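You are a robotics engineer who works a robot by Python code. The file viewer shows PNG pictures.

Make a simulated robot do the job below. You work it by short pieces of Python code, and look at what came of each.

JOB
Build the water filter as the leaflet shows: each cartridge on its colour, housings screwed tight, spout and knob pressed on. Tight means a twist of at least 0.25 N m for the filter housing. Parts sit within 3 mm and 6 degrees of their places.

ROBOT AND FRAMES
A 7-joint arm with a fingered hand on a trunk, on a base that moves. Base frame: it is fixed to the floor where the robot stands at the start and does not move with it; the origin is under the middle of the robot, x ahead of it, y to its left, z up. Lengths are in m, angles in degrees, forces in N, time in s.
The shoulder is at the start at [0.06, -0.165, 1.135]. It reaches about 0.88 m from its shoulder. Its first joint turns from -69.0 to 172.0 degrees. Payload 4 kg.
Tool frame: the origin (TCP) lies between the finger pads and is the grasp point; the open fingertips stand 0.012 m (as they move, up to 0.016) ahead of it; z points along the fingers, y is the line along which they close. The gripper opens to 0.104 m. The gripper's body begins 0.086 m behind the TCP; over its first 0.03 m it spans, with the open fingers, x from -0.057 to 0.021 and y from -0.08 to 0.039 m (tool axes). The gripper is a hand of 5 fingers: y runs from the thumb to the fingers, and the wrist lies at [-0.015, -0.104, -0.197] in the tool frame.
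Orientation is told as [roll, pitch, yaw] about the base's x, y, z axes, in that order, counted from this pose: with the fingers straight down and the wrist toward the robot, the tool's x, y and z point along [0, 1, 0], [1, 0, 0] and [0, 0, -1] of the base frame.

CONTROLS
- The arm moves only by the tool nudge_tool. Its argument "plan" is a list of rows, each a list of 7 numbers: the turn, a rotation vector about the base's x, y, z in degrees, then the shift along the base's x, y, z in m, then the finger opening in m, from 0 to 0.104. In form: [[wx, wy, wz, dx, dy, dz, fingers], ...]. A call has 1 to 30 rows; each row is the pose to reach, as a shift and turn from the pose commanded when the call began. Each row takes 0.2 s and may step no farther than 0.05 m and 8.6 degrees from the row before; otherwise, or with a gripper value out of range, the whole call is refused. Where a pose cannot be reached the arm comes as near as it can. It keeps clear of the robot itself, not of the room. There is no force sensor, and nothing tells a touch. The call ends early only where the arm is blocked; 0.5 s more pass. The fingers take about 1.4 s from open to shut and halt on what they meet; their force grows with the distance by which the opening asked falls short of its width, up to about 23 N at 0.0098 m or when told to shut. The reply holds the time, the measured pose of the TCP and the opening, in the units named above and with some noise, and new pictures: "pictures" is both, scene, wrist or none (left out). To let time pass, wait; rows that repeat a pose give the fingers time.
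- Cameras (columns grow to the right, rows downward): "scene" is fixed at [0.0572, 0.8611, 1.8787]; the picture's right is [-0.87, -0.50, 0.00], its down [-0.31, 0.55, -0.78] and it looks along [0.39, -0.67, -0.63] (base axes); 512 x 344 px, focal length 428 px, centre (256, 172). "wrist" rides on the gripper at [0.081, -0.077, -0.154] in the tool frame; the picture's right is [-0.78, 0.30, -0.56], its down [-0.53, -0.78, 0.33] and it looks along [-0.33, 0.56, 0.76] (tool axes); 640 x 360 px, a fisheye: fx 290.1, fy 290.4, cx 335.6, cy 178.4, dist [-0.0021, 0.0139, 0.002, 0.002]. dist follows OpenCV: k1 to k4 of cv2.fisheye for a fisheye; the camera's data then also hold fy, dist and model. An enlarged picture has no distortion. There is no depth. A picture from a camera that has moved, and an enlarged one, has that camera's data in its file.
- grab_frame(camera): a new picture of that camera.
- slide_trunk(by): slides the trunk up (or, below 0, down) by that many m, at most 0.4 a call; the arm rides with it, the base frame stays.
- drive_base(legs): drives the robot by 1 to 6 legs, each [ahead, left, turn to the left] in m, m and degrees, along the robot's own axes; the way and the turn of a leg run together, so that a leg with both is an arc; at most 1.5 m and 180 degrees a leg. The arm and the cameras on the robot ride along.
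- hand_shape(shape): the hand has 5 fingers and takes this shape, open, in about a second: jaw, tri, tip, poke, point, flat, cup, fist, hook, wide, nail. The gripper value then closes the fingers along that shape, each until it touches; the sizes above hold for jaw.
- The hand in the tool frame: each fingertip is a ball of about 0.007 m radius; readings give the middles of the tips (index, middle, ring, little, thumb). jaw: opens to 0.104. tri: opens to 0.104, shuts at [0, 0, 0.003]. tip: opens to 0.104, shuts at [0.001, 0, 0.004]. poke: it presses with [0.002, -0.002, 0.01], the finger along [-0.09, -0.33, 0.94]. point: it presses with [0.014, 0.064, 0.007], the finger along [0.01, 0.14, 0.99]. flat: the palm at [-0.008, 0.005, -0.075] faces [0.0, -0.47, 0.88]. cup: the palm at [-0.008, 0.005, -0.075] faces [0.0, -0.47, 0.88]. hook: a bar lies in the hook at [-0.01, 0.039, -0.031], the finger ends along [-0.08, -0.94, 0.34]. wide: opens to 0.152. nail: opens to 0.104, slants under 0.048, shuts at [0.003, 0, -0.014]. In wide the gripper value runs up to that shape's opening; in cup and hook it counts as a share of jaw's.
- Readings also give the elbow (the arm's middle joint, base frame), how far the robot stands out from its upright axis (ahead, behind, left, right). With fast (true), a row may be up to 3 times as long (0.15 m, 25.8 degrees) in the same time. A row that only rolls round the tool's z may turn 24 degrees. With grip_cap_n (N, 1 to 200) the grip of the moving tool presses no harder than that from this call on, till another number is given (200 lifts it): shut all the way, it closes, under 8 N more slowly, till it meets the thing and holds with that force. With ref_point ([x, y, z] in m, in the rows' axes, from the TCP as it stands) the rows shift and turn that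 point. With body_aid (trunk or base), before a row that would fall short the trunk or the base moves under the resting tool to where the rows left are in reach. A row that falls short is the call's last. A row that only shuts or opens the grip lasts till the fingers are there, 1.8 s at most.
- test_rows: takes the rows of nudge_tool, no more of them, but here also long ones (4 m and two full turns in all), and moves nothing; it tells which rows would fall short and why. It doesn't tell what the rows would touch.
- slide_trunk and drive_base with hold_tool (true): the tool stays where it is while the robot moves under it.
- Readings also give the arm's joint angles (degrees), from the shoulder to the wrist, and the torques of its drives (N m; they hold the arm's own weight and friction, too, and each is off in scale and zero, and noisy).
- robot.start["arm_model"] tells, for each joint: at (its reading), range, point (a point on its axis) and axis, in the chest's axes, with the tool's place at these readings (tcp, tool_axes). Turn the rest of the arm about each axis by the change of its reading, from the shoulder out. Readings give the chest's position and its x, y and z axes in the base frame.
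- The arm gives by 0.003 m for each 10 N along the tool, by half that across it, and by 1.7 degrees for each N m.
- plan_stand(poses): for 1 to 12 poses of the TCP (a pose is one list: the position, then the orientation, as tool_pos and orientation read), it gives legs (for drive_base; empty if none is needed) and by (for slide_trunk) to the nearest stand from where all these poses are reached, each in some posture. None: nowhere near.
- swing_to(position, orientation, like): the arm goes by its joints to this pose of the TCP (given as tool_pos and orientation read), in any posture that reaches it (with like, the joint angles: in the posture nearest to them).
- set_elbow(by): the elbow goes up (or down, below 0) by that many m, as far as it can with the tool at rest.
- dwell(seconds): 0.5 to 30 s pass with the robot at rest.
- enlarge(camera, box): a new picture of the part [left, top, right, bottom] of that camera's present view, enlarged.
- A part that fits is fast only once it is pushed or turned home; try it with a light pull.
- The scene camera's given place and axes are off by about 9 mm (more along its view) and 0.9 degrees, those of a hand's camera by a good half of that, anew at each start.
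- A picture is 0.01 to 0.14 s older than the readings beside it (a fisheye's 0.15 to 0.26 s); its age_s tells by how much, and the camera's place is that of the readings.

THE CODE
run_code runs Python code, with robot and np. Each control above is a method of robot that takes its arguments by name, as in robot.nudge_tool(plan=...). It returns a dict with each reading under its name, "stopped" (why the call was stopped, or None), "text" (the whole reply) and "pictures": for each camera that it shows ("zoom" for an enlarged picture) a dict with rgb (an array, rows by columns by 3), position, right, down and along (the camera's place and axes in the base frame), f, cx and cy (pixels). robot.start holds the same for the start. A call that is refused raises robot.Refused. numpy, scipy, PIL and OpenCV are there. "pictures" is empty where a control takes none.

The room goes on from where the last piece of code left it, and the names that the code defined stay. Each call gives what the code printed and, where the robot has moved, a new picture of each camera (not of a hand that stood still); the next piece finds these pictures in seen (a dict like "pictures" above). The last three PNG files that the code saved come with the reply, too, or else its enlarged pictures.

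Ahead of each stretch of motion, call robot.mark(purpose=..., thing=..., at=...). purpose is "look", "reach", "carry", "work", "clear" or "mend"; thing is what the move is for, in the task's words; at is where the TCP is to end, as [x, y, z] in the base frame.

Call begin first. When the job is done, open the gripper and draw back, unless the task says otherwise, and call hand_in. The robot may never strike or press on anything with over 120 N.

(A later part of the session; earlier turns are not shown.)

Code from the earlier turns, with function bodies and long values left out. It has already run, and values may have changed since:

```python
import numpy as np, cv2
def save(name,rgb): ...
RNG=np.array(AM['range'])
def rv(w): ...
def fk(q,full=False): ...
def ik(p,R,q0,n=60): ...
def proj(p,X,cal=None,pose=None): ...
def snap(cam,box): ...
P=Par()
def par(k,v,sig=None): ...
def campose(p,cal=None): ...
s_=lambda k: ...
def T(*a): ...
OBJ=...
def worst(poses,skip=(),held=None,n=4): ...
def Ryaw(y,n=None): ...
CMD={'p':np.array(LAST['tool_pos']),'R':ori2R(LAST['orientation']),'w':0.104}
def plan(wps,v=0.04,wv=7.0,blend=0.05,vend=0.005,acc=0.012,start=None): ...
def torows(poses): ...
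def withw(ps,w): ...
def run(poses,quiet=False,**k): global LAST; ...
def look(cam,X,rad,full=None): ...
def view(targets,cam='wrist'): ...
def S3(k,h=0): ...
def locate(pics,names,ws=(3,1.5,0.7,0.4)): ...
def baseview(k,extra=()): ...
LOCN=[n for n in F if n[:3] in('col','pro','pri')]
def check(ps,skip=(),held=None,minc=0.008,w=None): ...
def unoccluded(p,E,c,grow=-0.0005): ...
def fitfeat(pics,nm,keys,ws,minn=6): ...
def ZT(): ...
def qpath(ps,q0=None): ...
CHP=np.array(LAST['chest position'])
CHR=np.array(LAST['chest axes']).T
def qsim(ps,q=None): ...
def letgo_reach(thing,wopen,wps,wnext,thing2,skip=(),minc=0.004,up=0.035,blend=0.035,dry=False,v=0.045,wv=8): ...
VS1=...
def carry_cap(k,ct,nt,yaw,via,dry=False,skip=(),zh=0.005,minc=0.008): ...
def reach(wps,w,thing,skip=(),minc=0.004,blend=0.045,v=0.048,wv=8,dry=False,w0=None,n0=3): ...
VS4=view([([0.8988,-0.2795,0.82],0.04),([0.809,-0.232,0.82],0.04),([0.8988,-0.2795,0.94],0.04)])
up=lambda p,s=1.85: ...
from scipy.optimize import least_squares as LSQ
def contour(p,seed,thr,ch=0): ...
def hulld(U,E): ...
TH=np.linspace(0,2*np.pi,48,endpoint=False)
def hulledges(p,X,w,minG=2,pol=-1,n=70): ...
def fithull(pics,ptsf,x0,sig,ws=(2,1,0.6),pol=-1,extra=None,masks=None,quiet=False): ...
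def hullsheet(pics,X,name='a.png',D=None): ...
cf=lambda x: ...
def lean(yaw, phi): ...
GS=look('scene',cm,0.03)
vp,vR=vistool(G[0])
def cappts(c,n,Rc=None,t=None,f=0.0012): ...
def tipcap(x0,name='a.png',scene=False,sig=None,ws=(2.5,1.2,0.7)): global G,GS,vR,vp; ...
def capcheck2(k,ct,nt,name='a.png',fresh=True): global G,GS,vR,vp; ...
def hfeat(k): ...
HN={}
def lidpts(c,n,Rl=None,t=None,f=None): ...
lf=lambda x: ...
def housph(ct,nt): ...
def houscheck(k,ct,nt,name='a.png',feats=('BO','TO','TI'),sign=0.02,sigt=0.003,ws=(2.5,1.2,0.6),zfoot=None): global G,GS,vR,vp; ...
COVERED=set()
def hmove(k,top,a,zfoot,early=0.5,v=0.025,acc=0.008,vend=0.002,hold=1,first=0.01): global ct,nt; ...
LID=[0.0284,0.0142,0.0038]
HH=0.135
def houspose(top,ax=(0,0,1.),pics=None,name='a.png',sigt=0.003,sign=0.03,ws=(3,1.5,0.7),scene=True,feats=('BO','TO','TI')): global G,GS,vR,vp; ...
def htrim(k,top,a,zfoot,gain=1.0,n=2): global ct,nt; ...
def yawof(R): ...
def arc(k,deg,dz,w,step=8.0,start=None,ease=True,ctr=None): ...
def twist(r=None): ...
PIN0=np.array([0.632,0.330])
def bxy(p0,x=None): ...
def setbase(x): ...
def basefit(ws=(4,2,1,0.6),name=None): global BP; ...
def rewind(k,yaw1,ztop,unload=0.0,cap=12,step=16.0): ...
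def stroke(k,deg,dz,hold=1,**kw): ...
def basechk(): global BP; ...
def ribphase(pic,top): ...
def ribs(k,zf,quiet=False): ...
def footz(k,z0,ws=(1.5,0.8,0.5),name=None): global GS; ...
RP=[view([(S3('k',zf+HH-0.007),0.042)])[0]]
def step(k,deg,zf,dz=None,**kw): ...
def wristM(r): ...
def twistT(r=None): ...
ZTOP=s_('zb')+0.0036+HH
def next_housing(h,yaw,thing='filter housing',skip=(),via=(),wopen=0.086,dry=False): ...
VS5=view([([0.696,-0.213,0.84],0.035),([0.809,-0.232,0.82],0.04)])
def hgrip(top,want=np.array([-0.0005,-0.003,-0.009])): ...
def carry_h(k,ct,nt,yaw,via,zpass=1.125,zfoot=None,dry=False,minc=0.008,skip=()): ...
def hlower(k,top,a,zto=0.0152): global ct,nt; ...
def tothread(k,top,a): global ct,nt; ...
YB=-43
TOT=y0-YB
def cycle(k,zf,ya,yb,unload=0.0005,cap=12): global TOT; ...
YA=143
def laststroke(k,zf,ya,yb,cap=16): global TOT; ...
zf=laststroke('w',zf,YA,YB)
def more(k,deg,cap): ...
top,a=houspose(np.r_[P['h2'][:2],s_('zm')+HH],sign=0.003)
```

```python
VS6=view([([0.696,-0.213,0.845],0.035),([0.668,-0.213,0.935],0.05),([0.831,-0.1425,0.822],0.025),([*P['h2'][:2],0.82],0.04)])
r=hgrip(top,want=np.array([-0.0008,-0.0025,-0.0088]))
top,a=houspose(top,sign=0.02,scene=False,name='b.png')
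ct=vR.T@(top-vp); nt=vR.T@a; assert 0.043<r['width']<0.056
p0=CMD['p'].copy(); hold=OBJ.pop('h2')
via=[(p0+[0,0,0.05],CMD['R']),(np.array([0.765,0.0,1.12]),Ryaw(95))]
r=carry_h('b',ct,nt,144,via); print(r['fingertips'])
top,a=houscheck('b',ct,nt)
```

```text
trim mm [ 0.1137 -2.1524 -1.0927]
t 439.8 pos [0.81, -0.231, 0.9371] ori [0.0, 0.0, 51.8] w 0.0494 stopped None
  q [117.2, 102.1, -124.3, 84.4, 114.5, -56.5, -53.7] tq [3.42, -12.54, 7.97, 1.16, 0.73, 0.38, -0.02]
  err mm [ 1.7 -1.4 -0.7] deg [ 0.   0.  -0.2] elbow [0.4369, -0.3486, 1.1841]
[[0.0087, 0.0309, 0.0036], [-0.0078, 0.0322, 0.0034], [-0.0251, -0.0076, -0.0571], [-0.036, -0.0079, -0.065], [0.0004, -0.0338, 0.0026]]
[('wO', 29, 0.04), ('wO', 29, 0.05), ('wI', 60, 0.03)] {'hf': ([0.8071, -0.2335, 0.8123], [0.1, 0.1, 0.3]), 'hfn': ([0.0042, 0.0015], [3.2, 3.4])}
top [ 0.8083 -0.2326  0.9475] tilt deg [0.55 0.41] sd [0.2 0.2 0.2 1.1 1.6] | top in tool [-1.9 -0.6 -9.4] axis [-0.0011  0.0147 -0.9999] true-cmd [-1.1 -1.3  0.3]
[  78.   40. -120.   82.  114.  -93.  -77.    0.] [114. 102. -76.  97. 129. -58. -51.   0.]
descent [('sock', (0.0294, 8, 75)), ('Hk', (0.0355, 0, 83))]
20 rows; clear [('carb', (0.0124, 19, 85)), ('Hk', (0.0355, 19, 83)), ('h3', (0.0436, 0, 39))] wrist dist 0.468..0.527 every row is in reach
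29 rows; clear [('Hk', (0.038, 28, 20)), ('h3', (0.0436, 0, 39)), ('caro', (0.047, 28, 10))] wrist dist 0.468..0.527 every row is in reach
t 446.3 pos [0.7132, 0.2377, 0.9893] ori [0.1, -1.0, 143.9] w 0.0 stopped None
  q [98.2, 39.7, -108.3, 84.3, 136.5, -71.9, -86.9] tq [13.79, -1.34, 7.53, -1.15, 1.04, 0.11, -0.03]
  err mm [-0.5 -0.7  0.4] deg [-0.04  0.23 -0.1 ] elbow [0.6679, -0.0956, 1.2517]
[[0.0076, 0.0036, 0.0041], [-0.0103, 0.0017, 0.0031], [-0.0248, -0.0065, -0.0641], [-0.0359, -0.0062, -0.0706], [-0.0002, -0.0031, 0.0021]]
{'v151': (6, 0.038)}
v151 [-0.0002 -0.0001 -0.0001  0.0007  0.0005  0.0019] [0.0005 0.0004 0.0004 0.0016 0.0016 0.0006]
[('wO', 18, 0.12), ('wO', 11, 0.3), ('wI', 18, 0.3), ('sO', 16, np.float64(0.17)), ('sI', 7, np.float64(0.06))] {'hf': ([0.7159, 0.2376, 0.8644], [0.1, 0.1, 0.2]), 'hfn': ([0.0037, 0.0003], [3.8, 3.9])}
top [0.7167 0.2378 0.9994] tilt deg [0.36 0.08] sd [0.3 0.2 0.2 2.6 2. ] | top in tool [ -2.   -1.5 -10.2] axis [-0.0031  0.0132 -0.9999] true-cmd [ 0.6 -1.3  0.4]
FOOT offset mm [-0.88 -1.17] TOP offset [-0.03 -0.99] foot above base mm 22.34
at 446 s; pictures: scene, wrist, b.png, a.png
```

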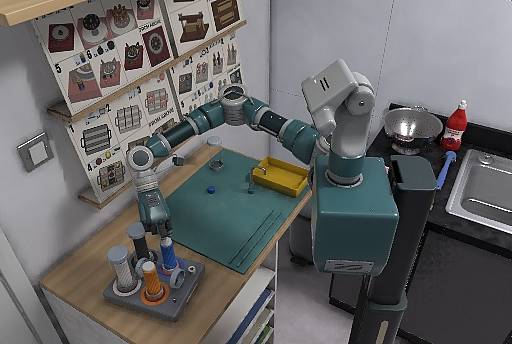

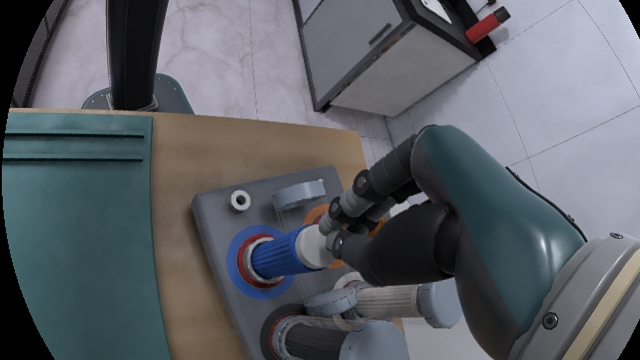

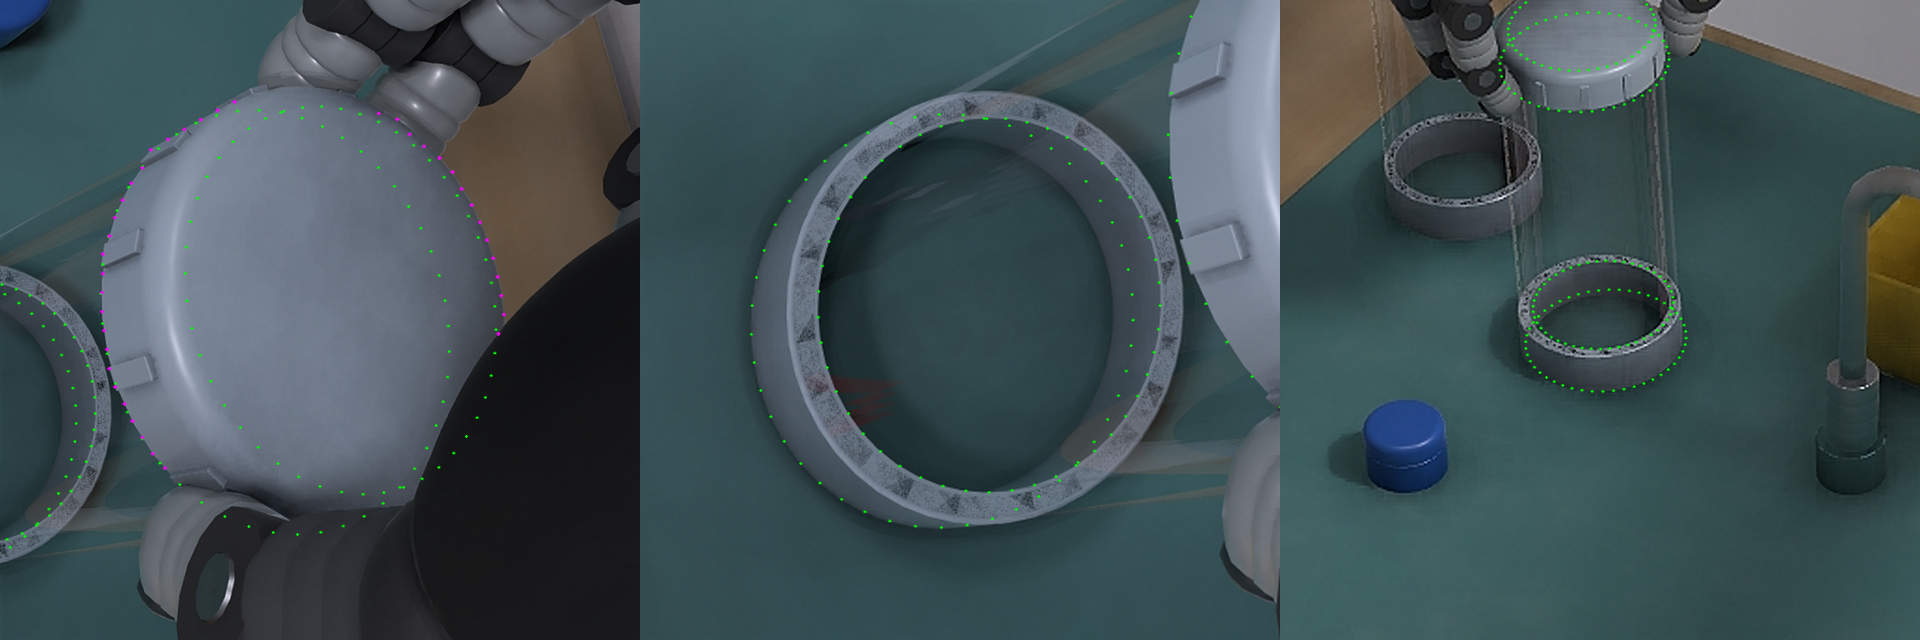

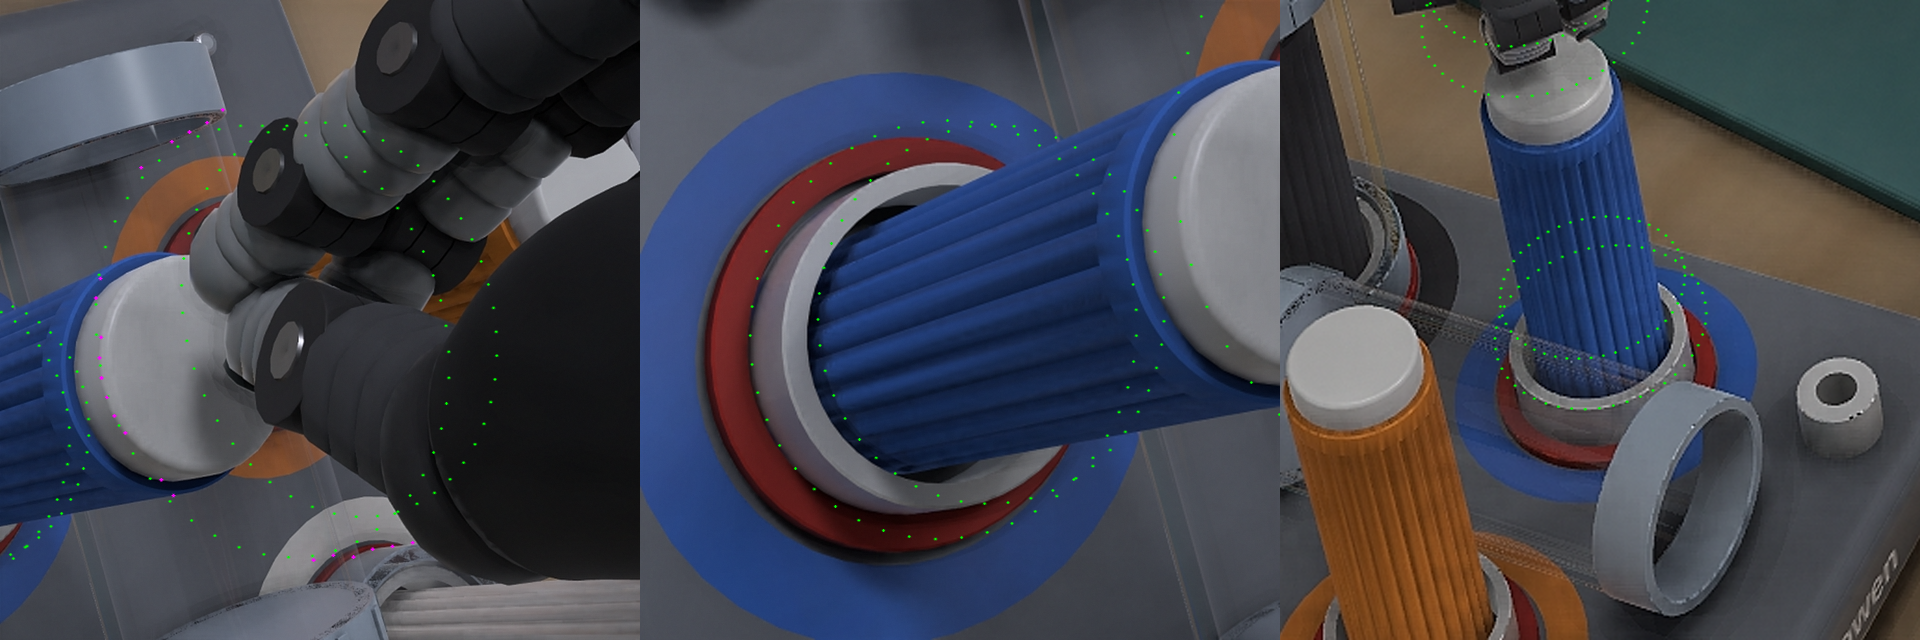

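```python
A=snap('scene',[95,215,215,296]); 
W1=snap('wrist',[200,140,420,360]); W2=snap('wrist',[290,260,390,360]); W3=snap('wrist',[250,145,350,245])
save('a.png',up(A,3.5)); save('b.png',np.hstack([W1['rgb'],W2['rgb'],W3['rgb']]))
for k in 'bo':
    p=look('scene',S3(k,0.115),0.03); y,D=fithull([p],cf,[*P['S'+k],ZT()+0.009,0,0],[0.001,0.001,0.0003,0.03,0.03],ws=(2.5,1.5,0.8),pol=-1,quiet=True); print(k,((y[:3]-S3(k))*1000).round(1),np.degrees(y[3:]).round(1))
```

```text
b [  0.4  -0.8 120.3] [ 0.8 -1.3]
o [  0.1  -0.4 120.3] [ 0.7 -0.2]
at 446 s; pictures: a.png, b.png
```

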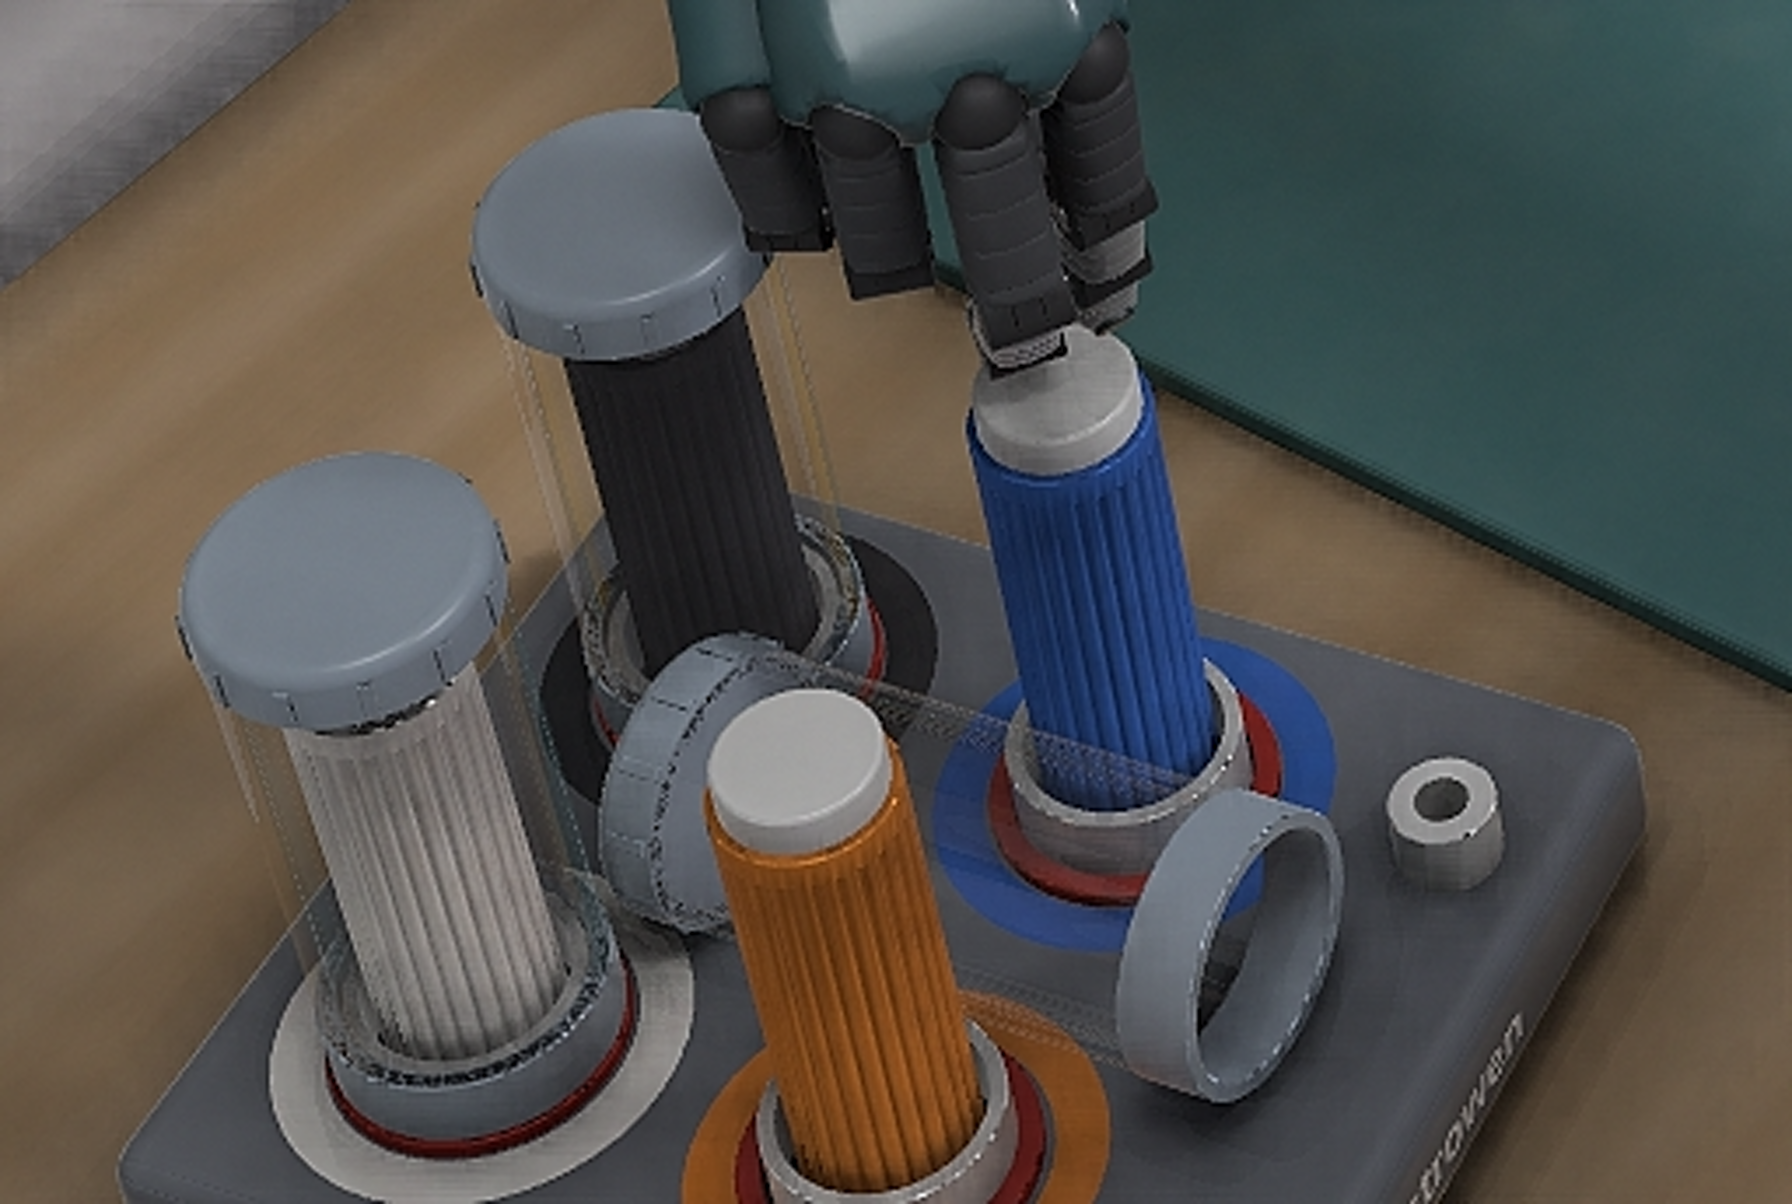

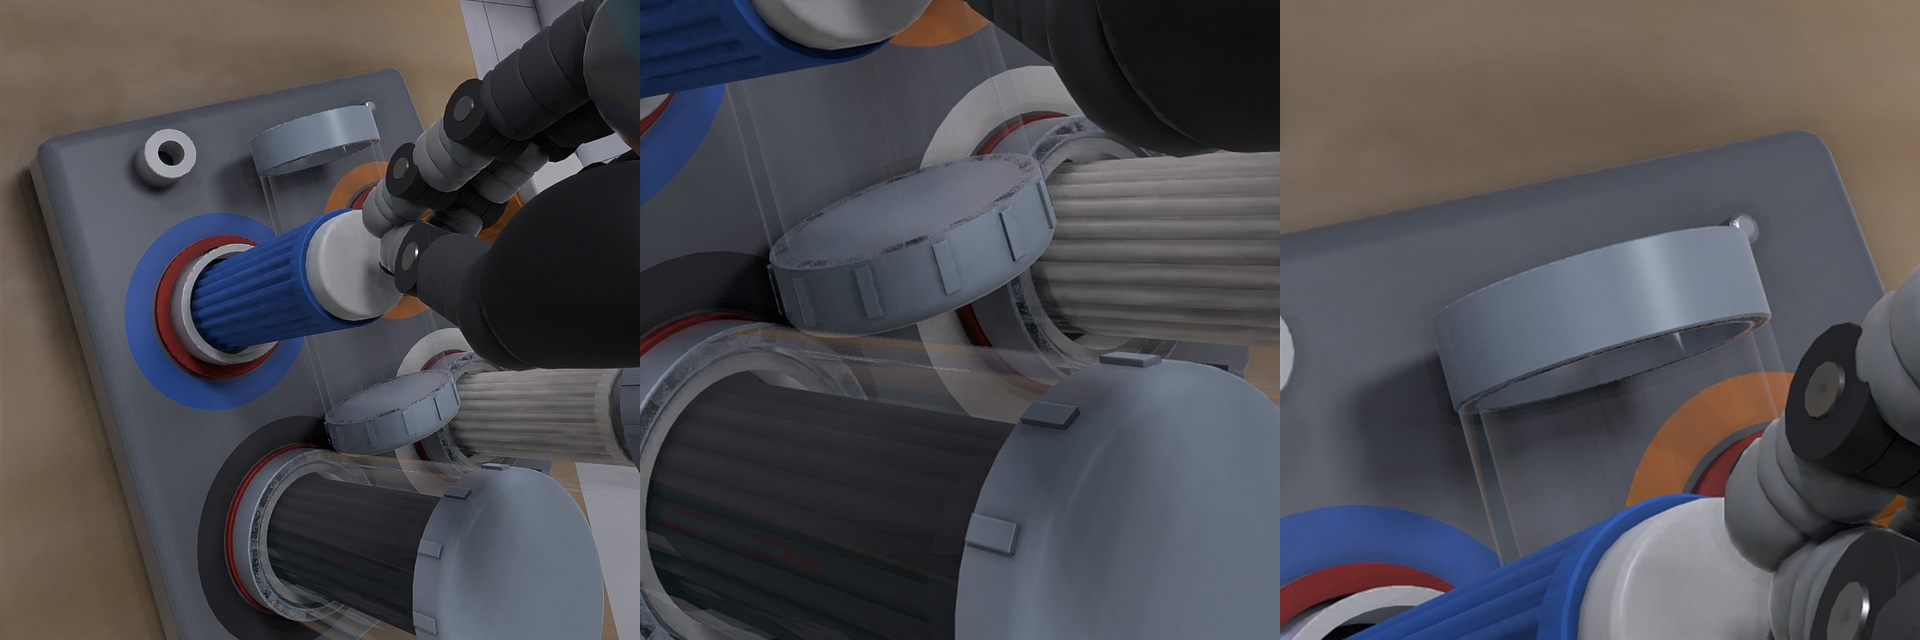

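```python
GB=baseview('b',[]); locate(GB,[n for n in LOCN if n[:3]!='pri' and not(n[:3]=='col' and n[-1] in COVERED)])
for p in (W1,W2,W3): p['view']=GB[0]['view']
f0=T((A,363.5,272),(W3,320,295)); l0=T((A,216,226),(W2,272,212)); print(f0,l0)
f0=np.array(f0[0] if isinstance(f0,tuple) else f0); l0=np.array(l0[0] if isinstance(l0,tuple) else l0)
u=(l0-f0)/np.linalg.norm(l0-f0); print(u,np.linalg.norm(l0-f0))
def circ3(c,u,r,th=TH):
    e1=np.cross(u,[0,0,1.]); e1=e1/np.linalg.norm(e1) if np.linalg.norm(e1)>1e-6 else np.array([1.,0,0]); e2=np.cross(u,e1); return c+r*(np.cos(th)[:,None]*e1+np.sin(th)[:,None]*e2)
def uof(az,el): return np.array([np.cos(el)*np.cos(az),np.cos(el)*np.sin(az),np.sin(el)])
def ringpts(x): u=uof(*x[3:5]); return np.vstack([circ3(x[:3],u,s_('Rho')),circ3(x[:3]+u*0.016,u,s_('Rho'))])
def lidpts2(x):
    u=uof(*x[3:5]); c=x[:3]+u*HH; Rl,t,f=LID; a=np.radians([0,30,60,90])
    return np.vstack([circ3(c-u*h,u,r) for h,r in list(zip(f*(1-np.cos(a)),Rl-f+f*np.sin(a)))+[(t,Rl)]])
xl=np.r_[f0,np.arctan2(u[1],u[0]),np.arcsin(u[2])]
SA=look('scene',f0+u*0.01,0.03); SB=look('scene',f0+u*0.12,0.03)
hullsheet([W3,W2,SA],np.vstack([ringpts(xl),lidpts2(xl)[np.r_[0:48,192:240]]]))
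```

```text
{'v152': (6, 0.04)}
v152 [-0.0002 -0.0001 -0.0001  0.0007  0.0004  0.0019] [0.0005 0.0004 0.0004 0.0016 0.0016 0.0006]
(array([0.649 , 0.2784, 0.8757]), [0.0023, 0.0023]) (array([0.767 , 0.2932, 0.8709]), [0.0029, 0.0029])
[ 0.9915  0.1242 -0.0398] 0.1190600145644694
at 446 s; pictures: a.png
```

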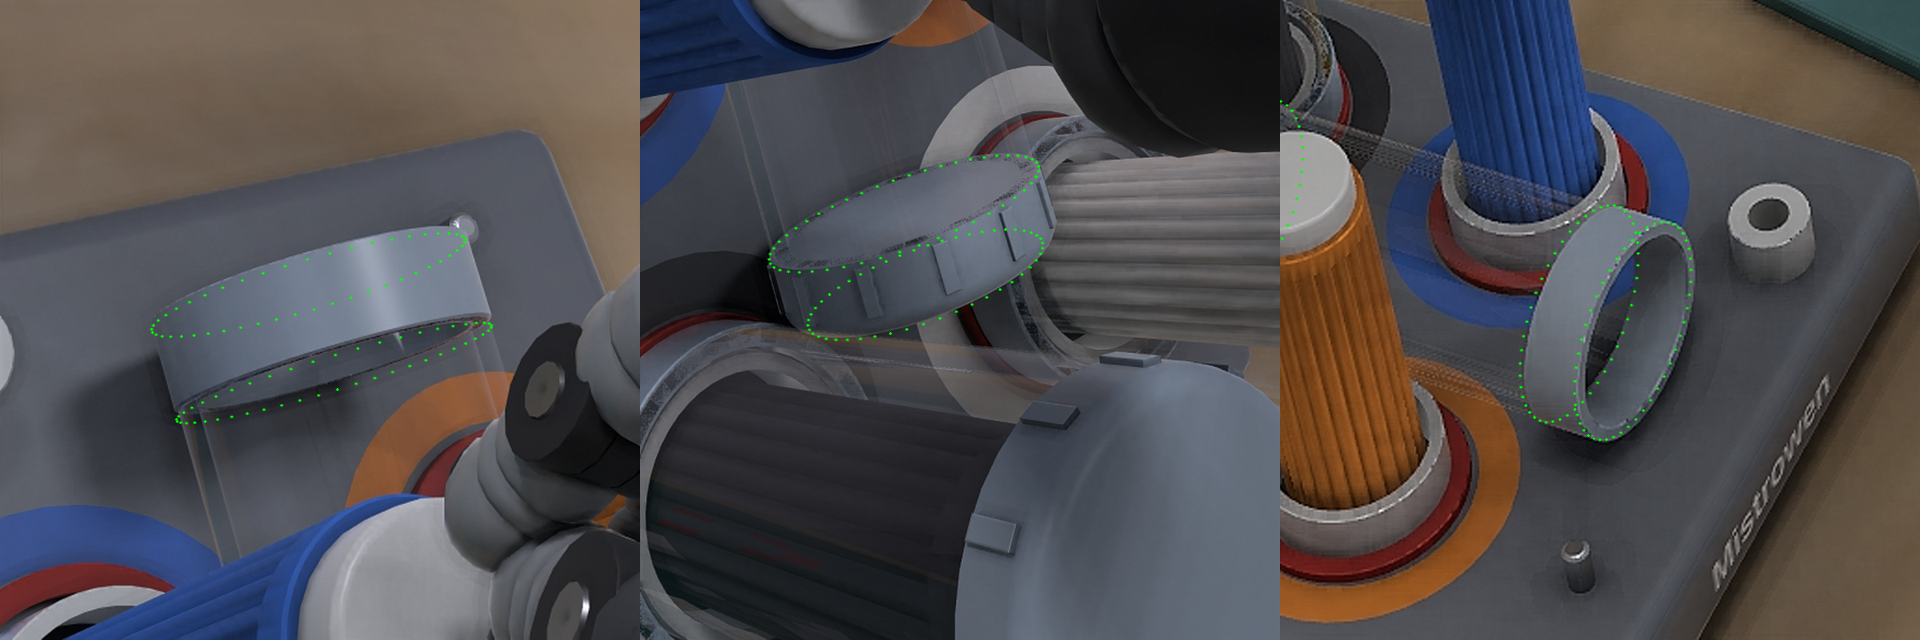

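```python
def fitmulti(items,x0,sig,ws=(2.5,1.2,0.7),pol=0):
    x=np.array(x0,float); x0=x.copy(); sig=np.array(sig,float)
    for w in ws:
        D=[]
        for p,pf in items:
            X=pf(x); cen=X.mean(0); sc=p['f']/np.linalg.norm(cen-campose(p)[0]); E=unoccluded(p,hulledges(p,X,max(1.5,w*1e-3*sc),pol=pol,minG=1.5),cen); D.append((p,E,max(0.5,0.00015*sc),pf))
        f=lambda x:np.concatenate([hulld(proj(p,pf(x)),E)/s*0.5 for p,E,s,pf in D if len(E)]+[(x-x0)/sig])
        s=LSQ(f,x,x_scale=sig,loss='cauchy'); x=s.x
    print('fit',x.round(4),'sd',(np.sqrt(np.diag(np.linalg.inv(s.jac.T@s.jac)))*1000).round(1),[(len(E),round(float(np.median(abs(hulld(proj(p,pf(x)),E)))),2)) for p,E,_,pf in D if len(E)]); return x,D
xl,D=fitmulti([(W3,ringpts),(W2,lidpts2),(SA,ringpts),(SB,lidpts2)],xl,[0.003]*3+[0.04]*2)
ul=uof(*xl[3:]); print(np.degrees(xl[3:]),'lid top',xl[:3]+ul*HH,'heights above base',xl[2]-s_('zb'),(xl[:3]+ul*0.125)[2]-s_('zb'))
for k in 'bokw':
    d=np.r_[P['S'+k],xl[2]]-xl[:3]; t=d@ul; print(k,'along',t.round(4),'across',np.cross(ul,d)[2].round(4))
for nm_,q in(('sock',P['sock']),('pin',PIN0)):
    d=np.r_[q,xl[2]]-xl[:3]; print(nm_,(d@ul).round(4),np.cross(ul,d)[2].round(4))
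hullsheet([W3,W2,SA],np.vstack([ringpts(xl),lidpts2(xl)[np.r_[0:48,192:240]]]))
```

```text
fit [ 0.648   0.2784  0.8758  0.122  -0.0338] sd [0.  0.1 0.2 1.2 1.5] [(57, 0.93), (64, 0.77), (66, 0.47), (37, 0.72)]
[ 6.9885 -1.9374] lid top [0.7819 0.2948 0.8713] heights above base 0.03377475556176923 0.02954875306863569
b along 0.0634 across -0.0477
o along 0.0586 across 0.0479
k along 0.156 across -0.043
w along 0.1512 across 0.0526
sock -0.004 -0.0581
pin -0.0096 0.0531
at 446 s; pictures: a.png
```

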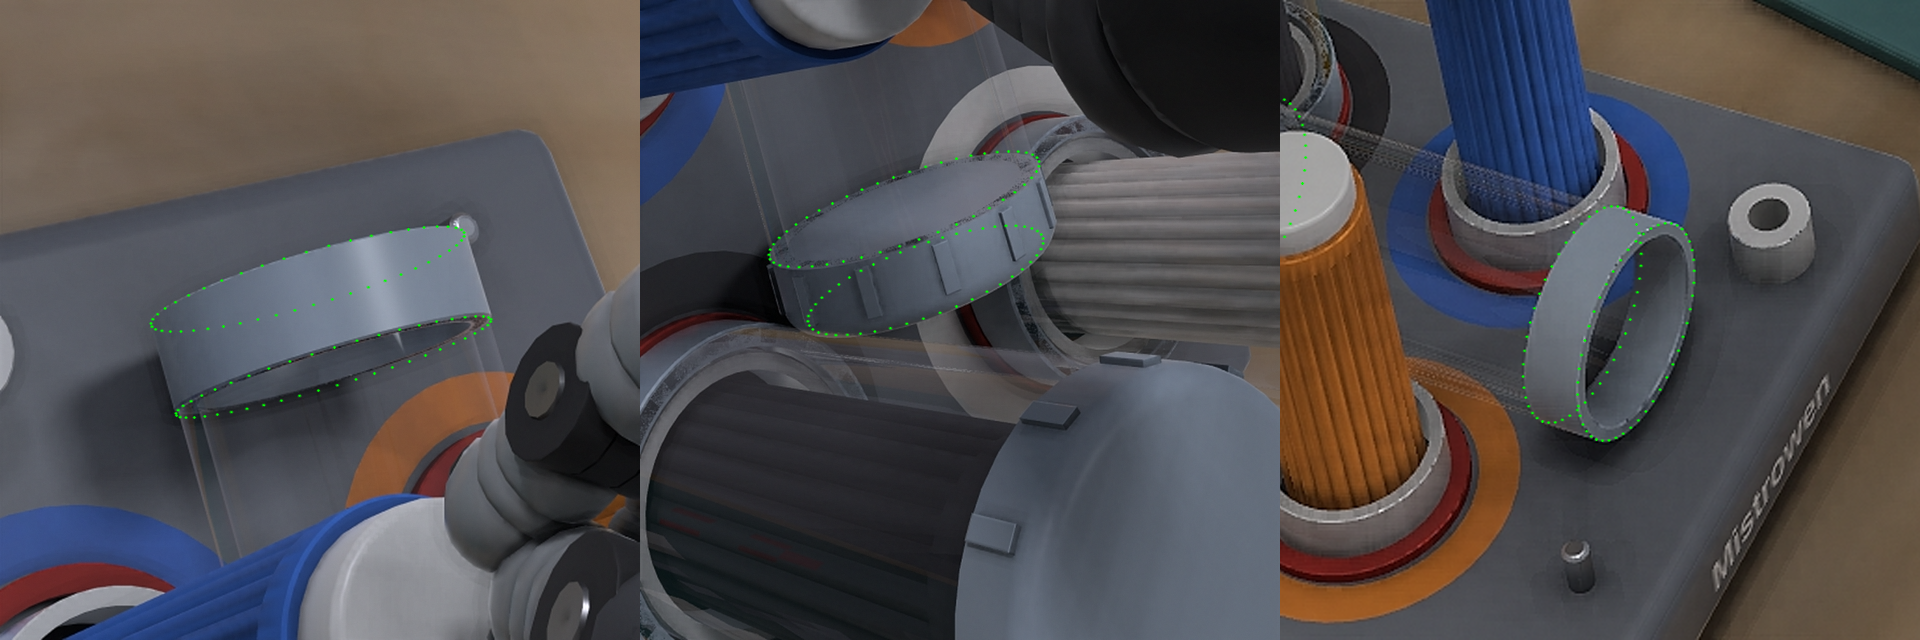

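```python
cl=np.array([-np.sin(xl[3]),np.cos(xl[3]),0.]); uh=np.array([np.cos(xl[3]),np.sin(xl[3]),0.])
def Rlie(roll=0,leanu=0):
    # tool x along the housing toward its lid, fingers on the right, thumb on the left; roll>0 leans the hand to the right
    R=Ryaw(np.degrees(xl[3])-90); return rv(uh*np.radians(roll))@rv(cl*np.radians(leanu))@R
def Rshake(az,pitch=0):
    d=np.array([np.cos(np.radians(az)),np.sin(np.radians(az)),0]); x=np.array([0,0,1.]); return np.c_[x,np.cross(d,x),d]
print(Rlie().round(2),Rlie(15).round(2),Rlie(0,5).round(2),sep='\n')
p0=CMD['p'].copy(); R0=CMD['R']
def yawpath(p0,y0,p1,y1,n): return [(p0+(p1-p0)*t,Ryaw(y0+(y1-y0)*t),0.08) for t in np.linspace(0,1,n)[1:]]
for roll in (0,12,24):
    Rg=Rlie(roll); pg=xl[:3]+ul*0.015-Rg@np.array([0,-0.002,0.003])
    ps=yawpath(p0+[0,0,0.02],144,np.array([0.64,0.27,1.01]),-20,22)+withw(plan([(pg-uh*0.02+[0,0,0.06],Rg),(pg,Rg)],start=(np.array([0.64,0.27,1.01]),Ryaw(-20)),wv=6),0.08)
    Q=qsim(ps); print(roll,Q.min(0).round(),Q.max(0).round(),Q[-1].round(),worst(ps[-1:],n=4))
    ps2=[(pg-uh*0.055,Rg,0.056)]*3; Q2=qsim(ps2,Q[-1,:7]); print('   pulled',Q2[-1].round())
    t=robot.test_rows(plan=torows(ps[::-1][::2][::-1]+ps2[:1])); print('   ',t['text'][:300].replace('\n',' | '))
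    for az in (55,75):
        Rf=Rshake(az); ph=np.r_[P['Sb'],1.05]
        ps3=withw(plan([(pg-uh*0.035,Rg),(pg-uh*0.04+[0,0,0.13],Rg),(ph,Rf),(ph-[0,0,0.125],Rf)],start=(pg,Rg),wv=6),0.056); Q3=qsim(ps3,Q[-1,:7])
        print('     az',az,Q3.min(0).round(),Q3.max(0).round(),Q3[-1].round(),worst(ps3[-1:],skip=['carb','colb'],n=3))
```

```text
[[ 0.99  0.12  0.  ]
 [ 0.12 -0.99  0.  ]
 [ 0.    0.   -1.  ]]
[[ 0.99  0.12 -0.03]
 [ 0.12 -0.96  0.26]
 [-0.   -0.26 -0.97]]
[[ 0.99  0.12 -0.09]
 [ 0.12 -0.99 -0.01]
 [-0.09  0.   -1.  ]]
0 [  93.   -8. -145.   84.   53. -108.  -76.    0.] [116.  54. -94. 128. 133. -47. 170.  29.] [ 110.   -8. -145.   84.  124.  -76.  170.   21.] [('carb', (0.0102, 0, 6)), ('colb', (0.0103, 0, 0)), ('sock', (0.0112, 0, 10)), ('colo', (0.0135, 0, 20))]
   pulled [ 117.  -16. -145.   93.  134.  -67.  170.   70.]
    would fall short: row 20 (row 20: joint 3, 7 at its end (1 is at the shoulder); short by 0.047 m and 1.0 degrees; another posture of the arm reaches the last pose; with body_aid the robot looks for a place from which the rows are in reach) | fingertips at the last pose, as now bent (base frame): [[0.6
     az 55 [  35.  -21. -145.   86.  126.  -76.    8.    0.] [168.  48. -87. 142. 162. 112. 170. 536.] [ 35.  45. -87. 115. 126.  84.  15.   0.] [('sock', (0.0288, 0, 38)), ('Hk', (0.0318, 0, 0)), ('caro', (0.0465, 0, 20))]
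     az 75 [  47.  -21. -145.   86.  119.  -76.   14.    0.] [168.  60. -99. 142. 162.  90. 170. 460.] [ 47.  55. -99. 114. 119.  63.  31.   0.] [('Hk', (0.0233, 0, 0)), ('sock', (0.045, 0, 38)), ('caro', (0.058, 0, 20))]
12 [  93.   -2. -145.   89.   53. -108.  -76.    0.] [118.  54. -94. 128. 133. -47. 170.  47.] [ 114.   -2. -145.   93.  123.  -62.  170.   31.] [('sock', (0.0015, 0, 10)), ('carb', (0.0076, 0, 46)), ('colb', (0.008, 0, 0)), ('caro', (0.0173, 0, 20))]
   pulled [ 122.  -12. -145.  103.  133.  -51.  170.   86.]
    would fall short: row 20 (row 20: joint 3, 7 at its end (1 is at the shoulder); short by 0.056 m and 1.0 degrees; another posture of the arm reaches the last pose; with body_aid the robot looks for a place from which the rows are in reach) | fingertips at the last pose, as now bent (base frame): [[0.6
     az 55 [  34.  -21. -145.   95.  125.  -62.    7.    0.] [168.  48. -86. 142. 162. 110. 170. 527.] [ 34.  45. -86. 115. 126.  83.  14.   0.] [('sock', (0.0288, 0, 38)), ('Hk', (0.0318, 0, 0)), ('caro', (0.0465, 0, 20))]
     az 75 [  48.  -21. -145.   95.  120.  -62.   18.    0.] [ 168.   60. -101.  142.  162.   86.  170.  435.] [  48.   55. -101.  114.  120.   64.   31.    0.] [('Hk', (0.0233, 0, 0)), ('sock', (0.045, 0, 38)), ('caro', (0.058, 0, 20))]
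24 [  65.   22. -107.   89.   53. -108.  -76.    0.] [102.  54. -78. 128. 133. -47. 170.  76.] [  65.   28.  -78.  100.   68. -106.  170.   41.] [('sock', (-0.002, 0, 10)), ('colb', (0.0071, 0, 1)), ('carb', (0.008, 0, 47)), ('caro', (0.0177, 0, 20))]
   pulled [  50.   23.  -64.  110.   56. -113.  170.   74.]
    would fall short: row 18, 19, 20 (row 18: joint 3, 7 at its end (1 is at the shoulder); short by 0.013 m and 2.0 degrees; another posture of the arm reaches the last pose; with body_aid the robot looks for a place from which the rows are in reach) | fingertips at the last pose, as now bent (base frame
     az 55 [ -11.   18.  -72.  102.  -71. -113.  158.    0.] [ 73.  39. -27. 139.  76. -39. 170. 112.] [-11.  18. -27. 115. -71. -39. 169.   0.] [('sock', (0.0288, 0, 38)), ('Hk', (0.0318, 0, 0)), ('caro', (0.0465, 0, 20))]
     az 75 [ -14.   19.  -71.  102.  -37. -113.  134.    0.] [ 72.  48. -13. 142.  76.  -8. 170.  97.] [-14.  19. -13. 114. -30.  -8. 134.   0.] [('Hk', (0.0233, 0, 0)), ('sock', (0.045, 0, 38)), ('caro', (0.058, 0, 20))]
at 446 s; pictures: scene, wrist
```

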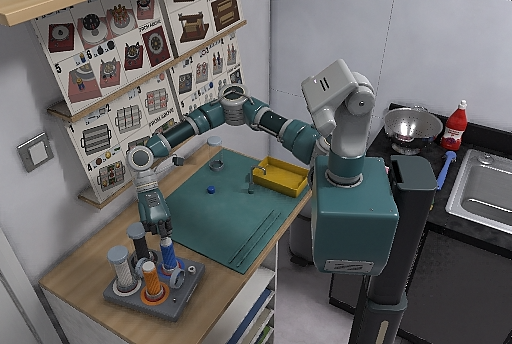

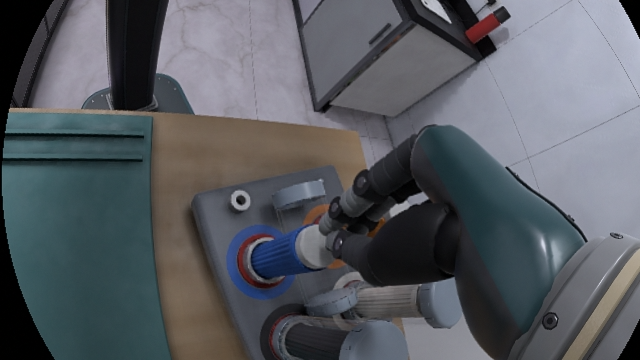

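```python
def qsim(ps,q=None,n=14):
    q=np.array(LAST['joint angles']) if q is None else np.array(q[:7]); out=[]
    for p,R,w in ps:
        q,e=ik(CHR.T@(p-CHP),CHR.T@R,q,n); out.append(np.r_[q,e*1000])
    return np.array(out)
def armpts(q):
    pp,RR,Pj,A=fk(np.array(q[:7]),True); return (CHR@Pj.T).T+CHP
Rg=Rlie(0,3); pg=xl[:3]+ul*0.015-Rg@np.array([0,-0.002,0.003])
for q0 in ([95,5,-110,85,-90,105,0],[110,-5,-135,90,-60,80,5],[75,15,-85,90,-110,110,0]):
    q=qsim([(pg,Rg,0)]*3,q0,40)[-1]; print('pick',q.round(),'elbow',armpts(q)[3].round(2))
    Qu=qsim(withw(plan([(pg-uh*0.02+[0,0,0.21],Rg)],start=(pg,Rg),v=0.02),0),q); print('  above',Qu[-1].round(),Qu.min(0).round(),Qu.max(0).round())
    Q2=qsim([(pg-uh*t,Rg,0) for t in(0.02,0.04,0.055)],q); print('  pulled',Q2[-1].round())
    for az in (20,40,60,80):
        Rf=Rshake(az); ph=np.r_[P['Sb'],1.05]
        ps3=withw(plan([(pg-uh*0.035,Rg),(pg-uh*0.04+[0,0,0.13],Rg),(ph,Rf),(ph-[0,0,0.125],Rf)],start=(pg,Rg),wv=5),0.056); Q3=qsim(ps3,q)
        print('     az',az,Q3.min(0).round(),Q3.max(0).round(),Q3[-1].round(),'step',abs(np.diff(Q3[:,:7],axis=0)).max().round(),'elbow',armpts(Q3[-1])[3].round(2))
```

```text
pick [  93.    7. -119.   82.  -80.   99.   -2.    0.] elbow [0.66 0.1  1.22]
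  above [ 122.    8. -119.   89.  -57.  107.   -6.    0.] [  94.    8. -119.   83.  -79.  100.   -6.    0.] [ 122.    9. -117.   89.  -57.  107.   -1.    0.]
  pulled [  94.    7. -119.   91.  -78.   98.    8.    0.]
     az 20 [  89.  -10. -145.   84. -130.   96.   -0.    0.] [ 121.    9. -116.  121.  -71.  113.   83.   80.] [  89.   -9. -145.  102. -130.  113.   81.   80.] step 6.0 elbow [0.62 0.17 1.19]
     az 40 [  87.    2. -145.   84. -162.   93.   -0.    0.] [ 120.   11. -116.  131.  -71.  113.   72.   82.] [  87.    5. -145.  112. -162.  113.   70.   80.] step 7.0 elbow [0.65 0.1  1.18]
     az 60 [  93.    2. -145.   84. -162.   90.   -0.    0.] [ 119.   23. -116.  139.  -71.  112.   81.  149.] [  95.    2. -145.  120. -162.  112.   81.  149.] step 8.0 elbow [0.65 0.12 1.23]
     az 80 [  93.  -10. -145.   84. -162.   81.   -0.    0.] [ 117.   45. -116.  142.  -71.  107.  100.  302.] [ 104.  -10. -145.  129. -162.  107.  100.  274.] step 17.0 elbow [0.6  0.18 1.28]
pick [  93.    7. -119.   82.  -80.   99.   -2.    0.] elbow [0.66 0.1  1.22]
  above [ 122.    8. -119.   89.  -57.  107.   -6.    0.] [  95.    8. -119.   83.  -79.  100.   -6.    0.] [ 122.    9. -117.   89.  -57.  107.   -1.    0.]
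  pulled [  94.    7. -119.   91.  -78.   98.    8.    0.]
     az 20 [  89.  -10. -145.   84. -130.   96.   -0.    0.] [ 121.    9. -116.  121.  -71.  113.   83.   80.] [  89.   -9. -145.  102. -130.  113.   81.   80.] step 6.0 elbow [0.62 0.17 1.19]
     az 40 [  87.    2. -145.   84. -162.   93.   -0.    0.] [ 120.   11. -116.  131.  -71.  113.   72.   82.] [  87.    5. -145.  112. -162.  113.   70.   80.] step 7.0 elbow [0.65 0.1  1.18]
     az 60 [  93.    2. -145.   84. -162.   90.   -0.    0.] [ 119.   23. -116.  139.  -71.  112.   81.  149.] [  95.    2. -145.  120. -162.  112.   81.  149.] step 8.0 elbow [0.65 0.12 1.23]
     az 80 [  93.  -10. -145.   84. -162.   81.   -0.    0.] [ 117.   45. -116.  142.  -71.  107.  100.  302.] [ 104.  -10. -145.  129. -162.  107.  100.  274.] step 17.0 elbow [0.6  0.18 1.28]
pick [  93.    7. -119.   82.  -80.   99.   -2.    0.] elbow [0.66 0.1  1.22]
  above [ 122.    8. -119.   89.  -57.  107.   -6.    0.] [  94.    8. -119.   83.  -79.  100.   -6.    0.] [ 122.    9. -117.   89.  -57.  107.   -1.    0.]
  pulled [  94.    7. -119.   91.  -78.   98.    8.    0.]
     az 20 [  89.  -10. -145.   84. -130.   96.   -0.    0.] [ 121.    9. -116.  121.  -71.  113.   83.   80.] [  89.   -9. -145.  102. -130.  113.   81.   80.] step 6.0 elbow [0.62 0.17 1.19]
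     az 40 [  87.    2. -145.   84. -162.   93.   -0.    0.] [ 120.   11. -116.  131.  -71.  113.   72.   82.] [  87.    5. -145.  112. -162.  113.   70.   80.] step 7.0 elbow [0.65 0.1  1.18]
     az 60 [  93.    2. -145.   84. -162.   90.   -0.    0.] [ 119.   23. -116.  139.  -71.  112.   81.  149.] [  95.    2. -145.  120. -162.  112.   81.  149.] step 8.0 elbow [0.65 0.12 1.23]
     az 80 [  93.  -10. -145.   84. -162.   81.   -0.    0.] [ 117.   45. -116.  142.  -71.  107.  100.  302.] [ 104.  -10. -145.  129. -162.  107.  100.  274.] step 17.0 elbow [0.6  0.18 1.28]
at 446 s; pictures: none, as the robot has not moved
```

```python
print(LAST['trunk travel left (down, up)'],LAST['stands out'],LAST['robot x, y, heading'],CHP)
def ikfree(p,R,q,j3,n=30):
    q=np.array(q[:7],float); q[2]=j3; idx=[0,1,3,4,5,6]
    for it in range(n):
        pp,RR,Pj,A=fk(q,True); e=np.r_[p-pp,0.3*cv2.Rodrigues(R@RR.T)[0].ravel()]
        if np.linalg.norm(e)<2e-4: break
        J=np.vstack([np.cross(A,pp-Pj).T,0.3*A.T])[:,idx]; dq=J.T@np.linalg.solve(J@J.T+1e-6*np.eye(6),e); dq*=min(1,0.3/(abs(dq).max()+1e-9)); q[idx]+=np.degrees(dq)
    return q,np.linalg.norm(e)
def margin(q): return np.minimum(q-RNG[:,0],RNG[:,1]-q).min()
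def sweep(p,R,chp,chr_,q0):
    pl,Rl=chr_.T@(p-chp),chr_.T@R; out=[]
    qm,e=ikfree(pl,Rl,q0,-95,60)
    for rng in(np.arange(-95,-146,-10),np.arange(-85,-10,10)):
        q=qm
        for j3 in rng:
            q,e=ikfree(pl,Rl,q,j3)
            if e<1e-3: out.append(q.copy())
    return max(out,key=margin) if out else np.zeros(7)
RB=np.array(LAST['robot x, y, heading'])
def chest_at(dx,dy,dh,dz):
    Rz=rv([0,0,np.radians(dh)]); b=np.r_[RB[:2],0]; return b+[dx,dy,dz]+Rz@(CHP-b),Rz@CHR
q0=np.array([93,7,-119,82,100,-99,178.])
for st in [(0,0,0,0),(0,0,0,0.1),(0,0,0,0.2),(0,0.1,0,0),(0,0.1,0,0.12),(0,0.2,0,0),(0,0.2,0,0.1),(0,0.3,0,0.0),(0,0.3,0,0.1),(-0.05,0.3,-20,0.05),(0,0.4,-25,0.05)]:
    chp,chr_=chest_at(*st); o=[]
    for p,R in((pg,Rg),(pg-uh*0.055,Rg),(pg-uh*0.04+[0,0,0.06],Rg)):
        q=sweep(p,R,chp,chr_,q0); o.append((round(margin(q)),q.round().astype(int).tolist()))
    print(st,o)
```

```text
[-0.714, 0.196] [0.637, 0.24, 0.24, 0.447] [0.2112, 0.0987, 24.9] [0.2165 0.0988 1.215 ]
(0, 0, 0, 0) [(2, [109, -7, -145, 82, 125, -79, 170]), (-4, [112, -10, -145, 91, 128, -74, 176]), (2, [121, -9, -145, 92, 134, -77, 170])]
(0, 0, 0, 0.1) [(0, [93, -7, -145, 71, 116, -77, 172]), (-7, [56, 10, -85, 81, 59, -120, 179]), (-5, [105, -9, -145, 85, 123, -75, 177])]
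(0, 0, 0, 0.2) [(10, [51, 2, -85, 52, 47, -105, 162]), (2, [47, 5, -85, 64, 47, -110, 170]), (-1, [53, 8, -85, 73, 53, -116, 173])]
(0, 0.1, 0, 0) [(-4, [111, 9, -145, 100, 112, -75, 176]), (-13, [114, 6, -145, 109, 114, -71, 185]), (-6, [123, 7, -145, 111, 121, -74, 178])]
(0, 0.1, 0, 0.12) [(0, [54, 25, -85, 88, 55, -115, 171]), (-7, [50, 26, -85, 97, 55, -119, 179]), (-9, [58, 28, -85, 102, 64, -122, 181])]
(0, 0.2, 0, 0) [(-5, [73, 46, -95, 114, 73, -116, 177]), (-13, [62, 47, -85, 123, 71, -124, 185]), (-11, [122, 28, -145, 125, 103, -81, 183])]
(0, 0.2, 0, 0.1) [(1, [53, 42, -85, 104, 55, -114, 170]), (-6, [49, 43, -85, 113, 55, -117, 178]), (-8, [57, 46, -85, 117, 64, -121, 180])]
(0, 0.3, 0, 0.0) [(3, [80, 63, -105, 122, 69, -109, 169]), (-3, [58, 66, -85, 132, 64, -118, 174]), (-3, [88, 67, -105, 134, 77, -115, 175])]
(0, 0.3, 0, 0.1) [(7, [50, 58, -85, 112, 52, -108, 165]), (2, [36, 60, -75, 121, 47, -113, 169]), (1, [54, 64, -85, 126, 58, -114, 171])]
(-0.05, 0.3, -20, 0.05) [(13, [84, 30, -115, 96, 70, -98, 159]), (7, [75, 36, -105, 108, 62, -108, 163]), (8, [92, 35, -115, 110, 75, -103, 164])]
(0, 0.4, -25, 0.05) [(17, [83, 42, -115, 108, 61, -98, 155]), (11, [80, 48, -115, 119, 57, -102, 161]), (11, [98, 45, -125, 122, 69, -98, 161])]
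at 446 s; pictures: none, as the robot has not moved
```

```python
res=[]
for dx,dy in [(0,0),(-0.06,0),(-0.12,0),(-0.06,0.1),(-0.12,0.1),(-0.18,0.1),(-0.12,0.2),(-0.18,0.2)]:
    for dz in (0,0.1,0.18):
        chp,chr_=chest_at(dx,dy,0,dz); o=[]
        for roll in (-12,0):
            R_=Rlie(roll,3); ms=[margin(sweep(p,R_,chp,chr_,q0)) for p in(pg,pg-uh*0.055,pg-uh*0.04+[0,0,0.04])]
            o.append(np.round(ms).astype(int).tolist())
        print((dx,dy,dz),o)
```

```text
(0, 0, 0) [[2, -4, 0], [2, -4, 0]]
(0, 0, 0.1) [[2, -6, -4], [0, -7, -5]]
(0, 0, 0.18) [[9, 0, -2], [7, 1, -1]]
(-0.06, 0, 0) [[10, 2, 3], [8, 2, 2]]
(-0.06, 0, 0.1) [[12, 2, 3], [9, 1, 2]]
(-0.06, 0, 0.18) [[-2, 9, 7], [16, 7, 5]]
(-0.12, 0, 0) [[10, 10, 10], [17, 8, 12]]
(-0.12, 0, 0.1) [[-2, 12, 12], [21, 9, 11]]
(-0.12, 0, 0.18) [[-2, -2, 11], [-2, 16, 15]]
(-0.06, 0.1, 0) [[2, -4, 0], [3, -4, 1]]
(-0.06, 0.1, 0.1) [[4, -5, -3], [7, -2, -2]]
(-0.06, 0.1, 0.18) [[10, 2, 0], [11, 6, 3]]
(-0.12, 0.1, 0) [[12, 3, 7], [12, 3, 7]]
(-0.12, 0.1, 0.1) [[15, 5, 6], [15, 7, 7]]
(-0.12, 0.1, 0.18) [[21, 10, 10], [20, 11, 12]]
(-0.18, 0.1, 0) [[12, 12, 12], [20, 13, 17]]
(-0.18, 0.1, 0.1) [[18, 16, 14], [23, 16, 17]]
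(-0.18, 0.1, 0.18) [[-2, 22, 19], [17, 21, 20]]
(-0.12, 0.2, 0) [[11, 2, 5], [14, 6, 8]]
(-0.12, 0.2, 0.1) [[12, 4, 5], [16, 9, 9]]
(-0.12, 0.2, 0.18) [[16, 8, 8], [20, 13, 12]]
(-0.18, 0.2, 0) [[13, 12, 12], [22, 14, 18]]
(-0.18, 0.2, 0.1) [[20, 13, 15], [25, 17, 17]]
(-0.18, 0.2, 0.18) [[24, 17, 17], [29, 21, 20]]
at 446 s; pictures: none, as the robot has not moved
```

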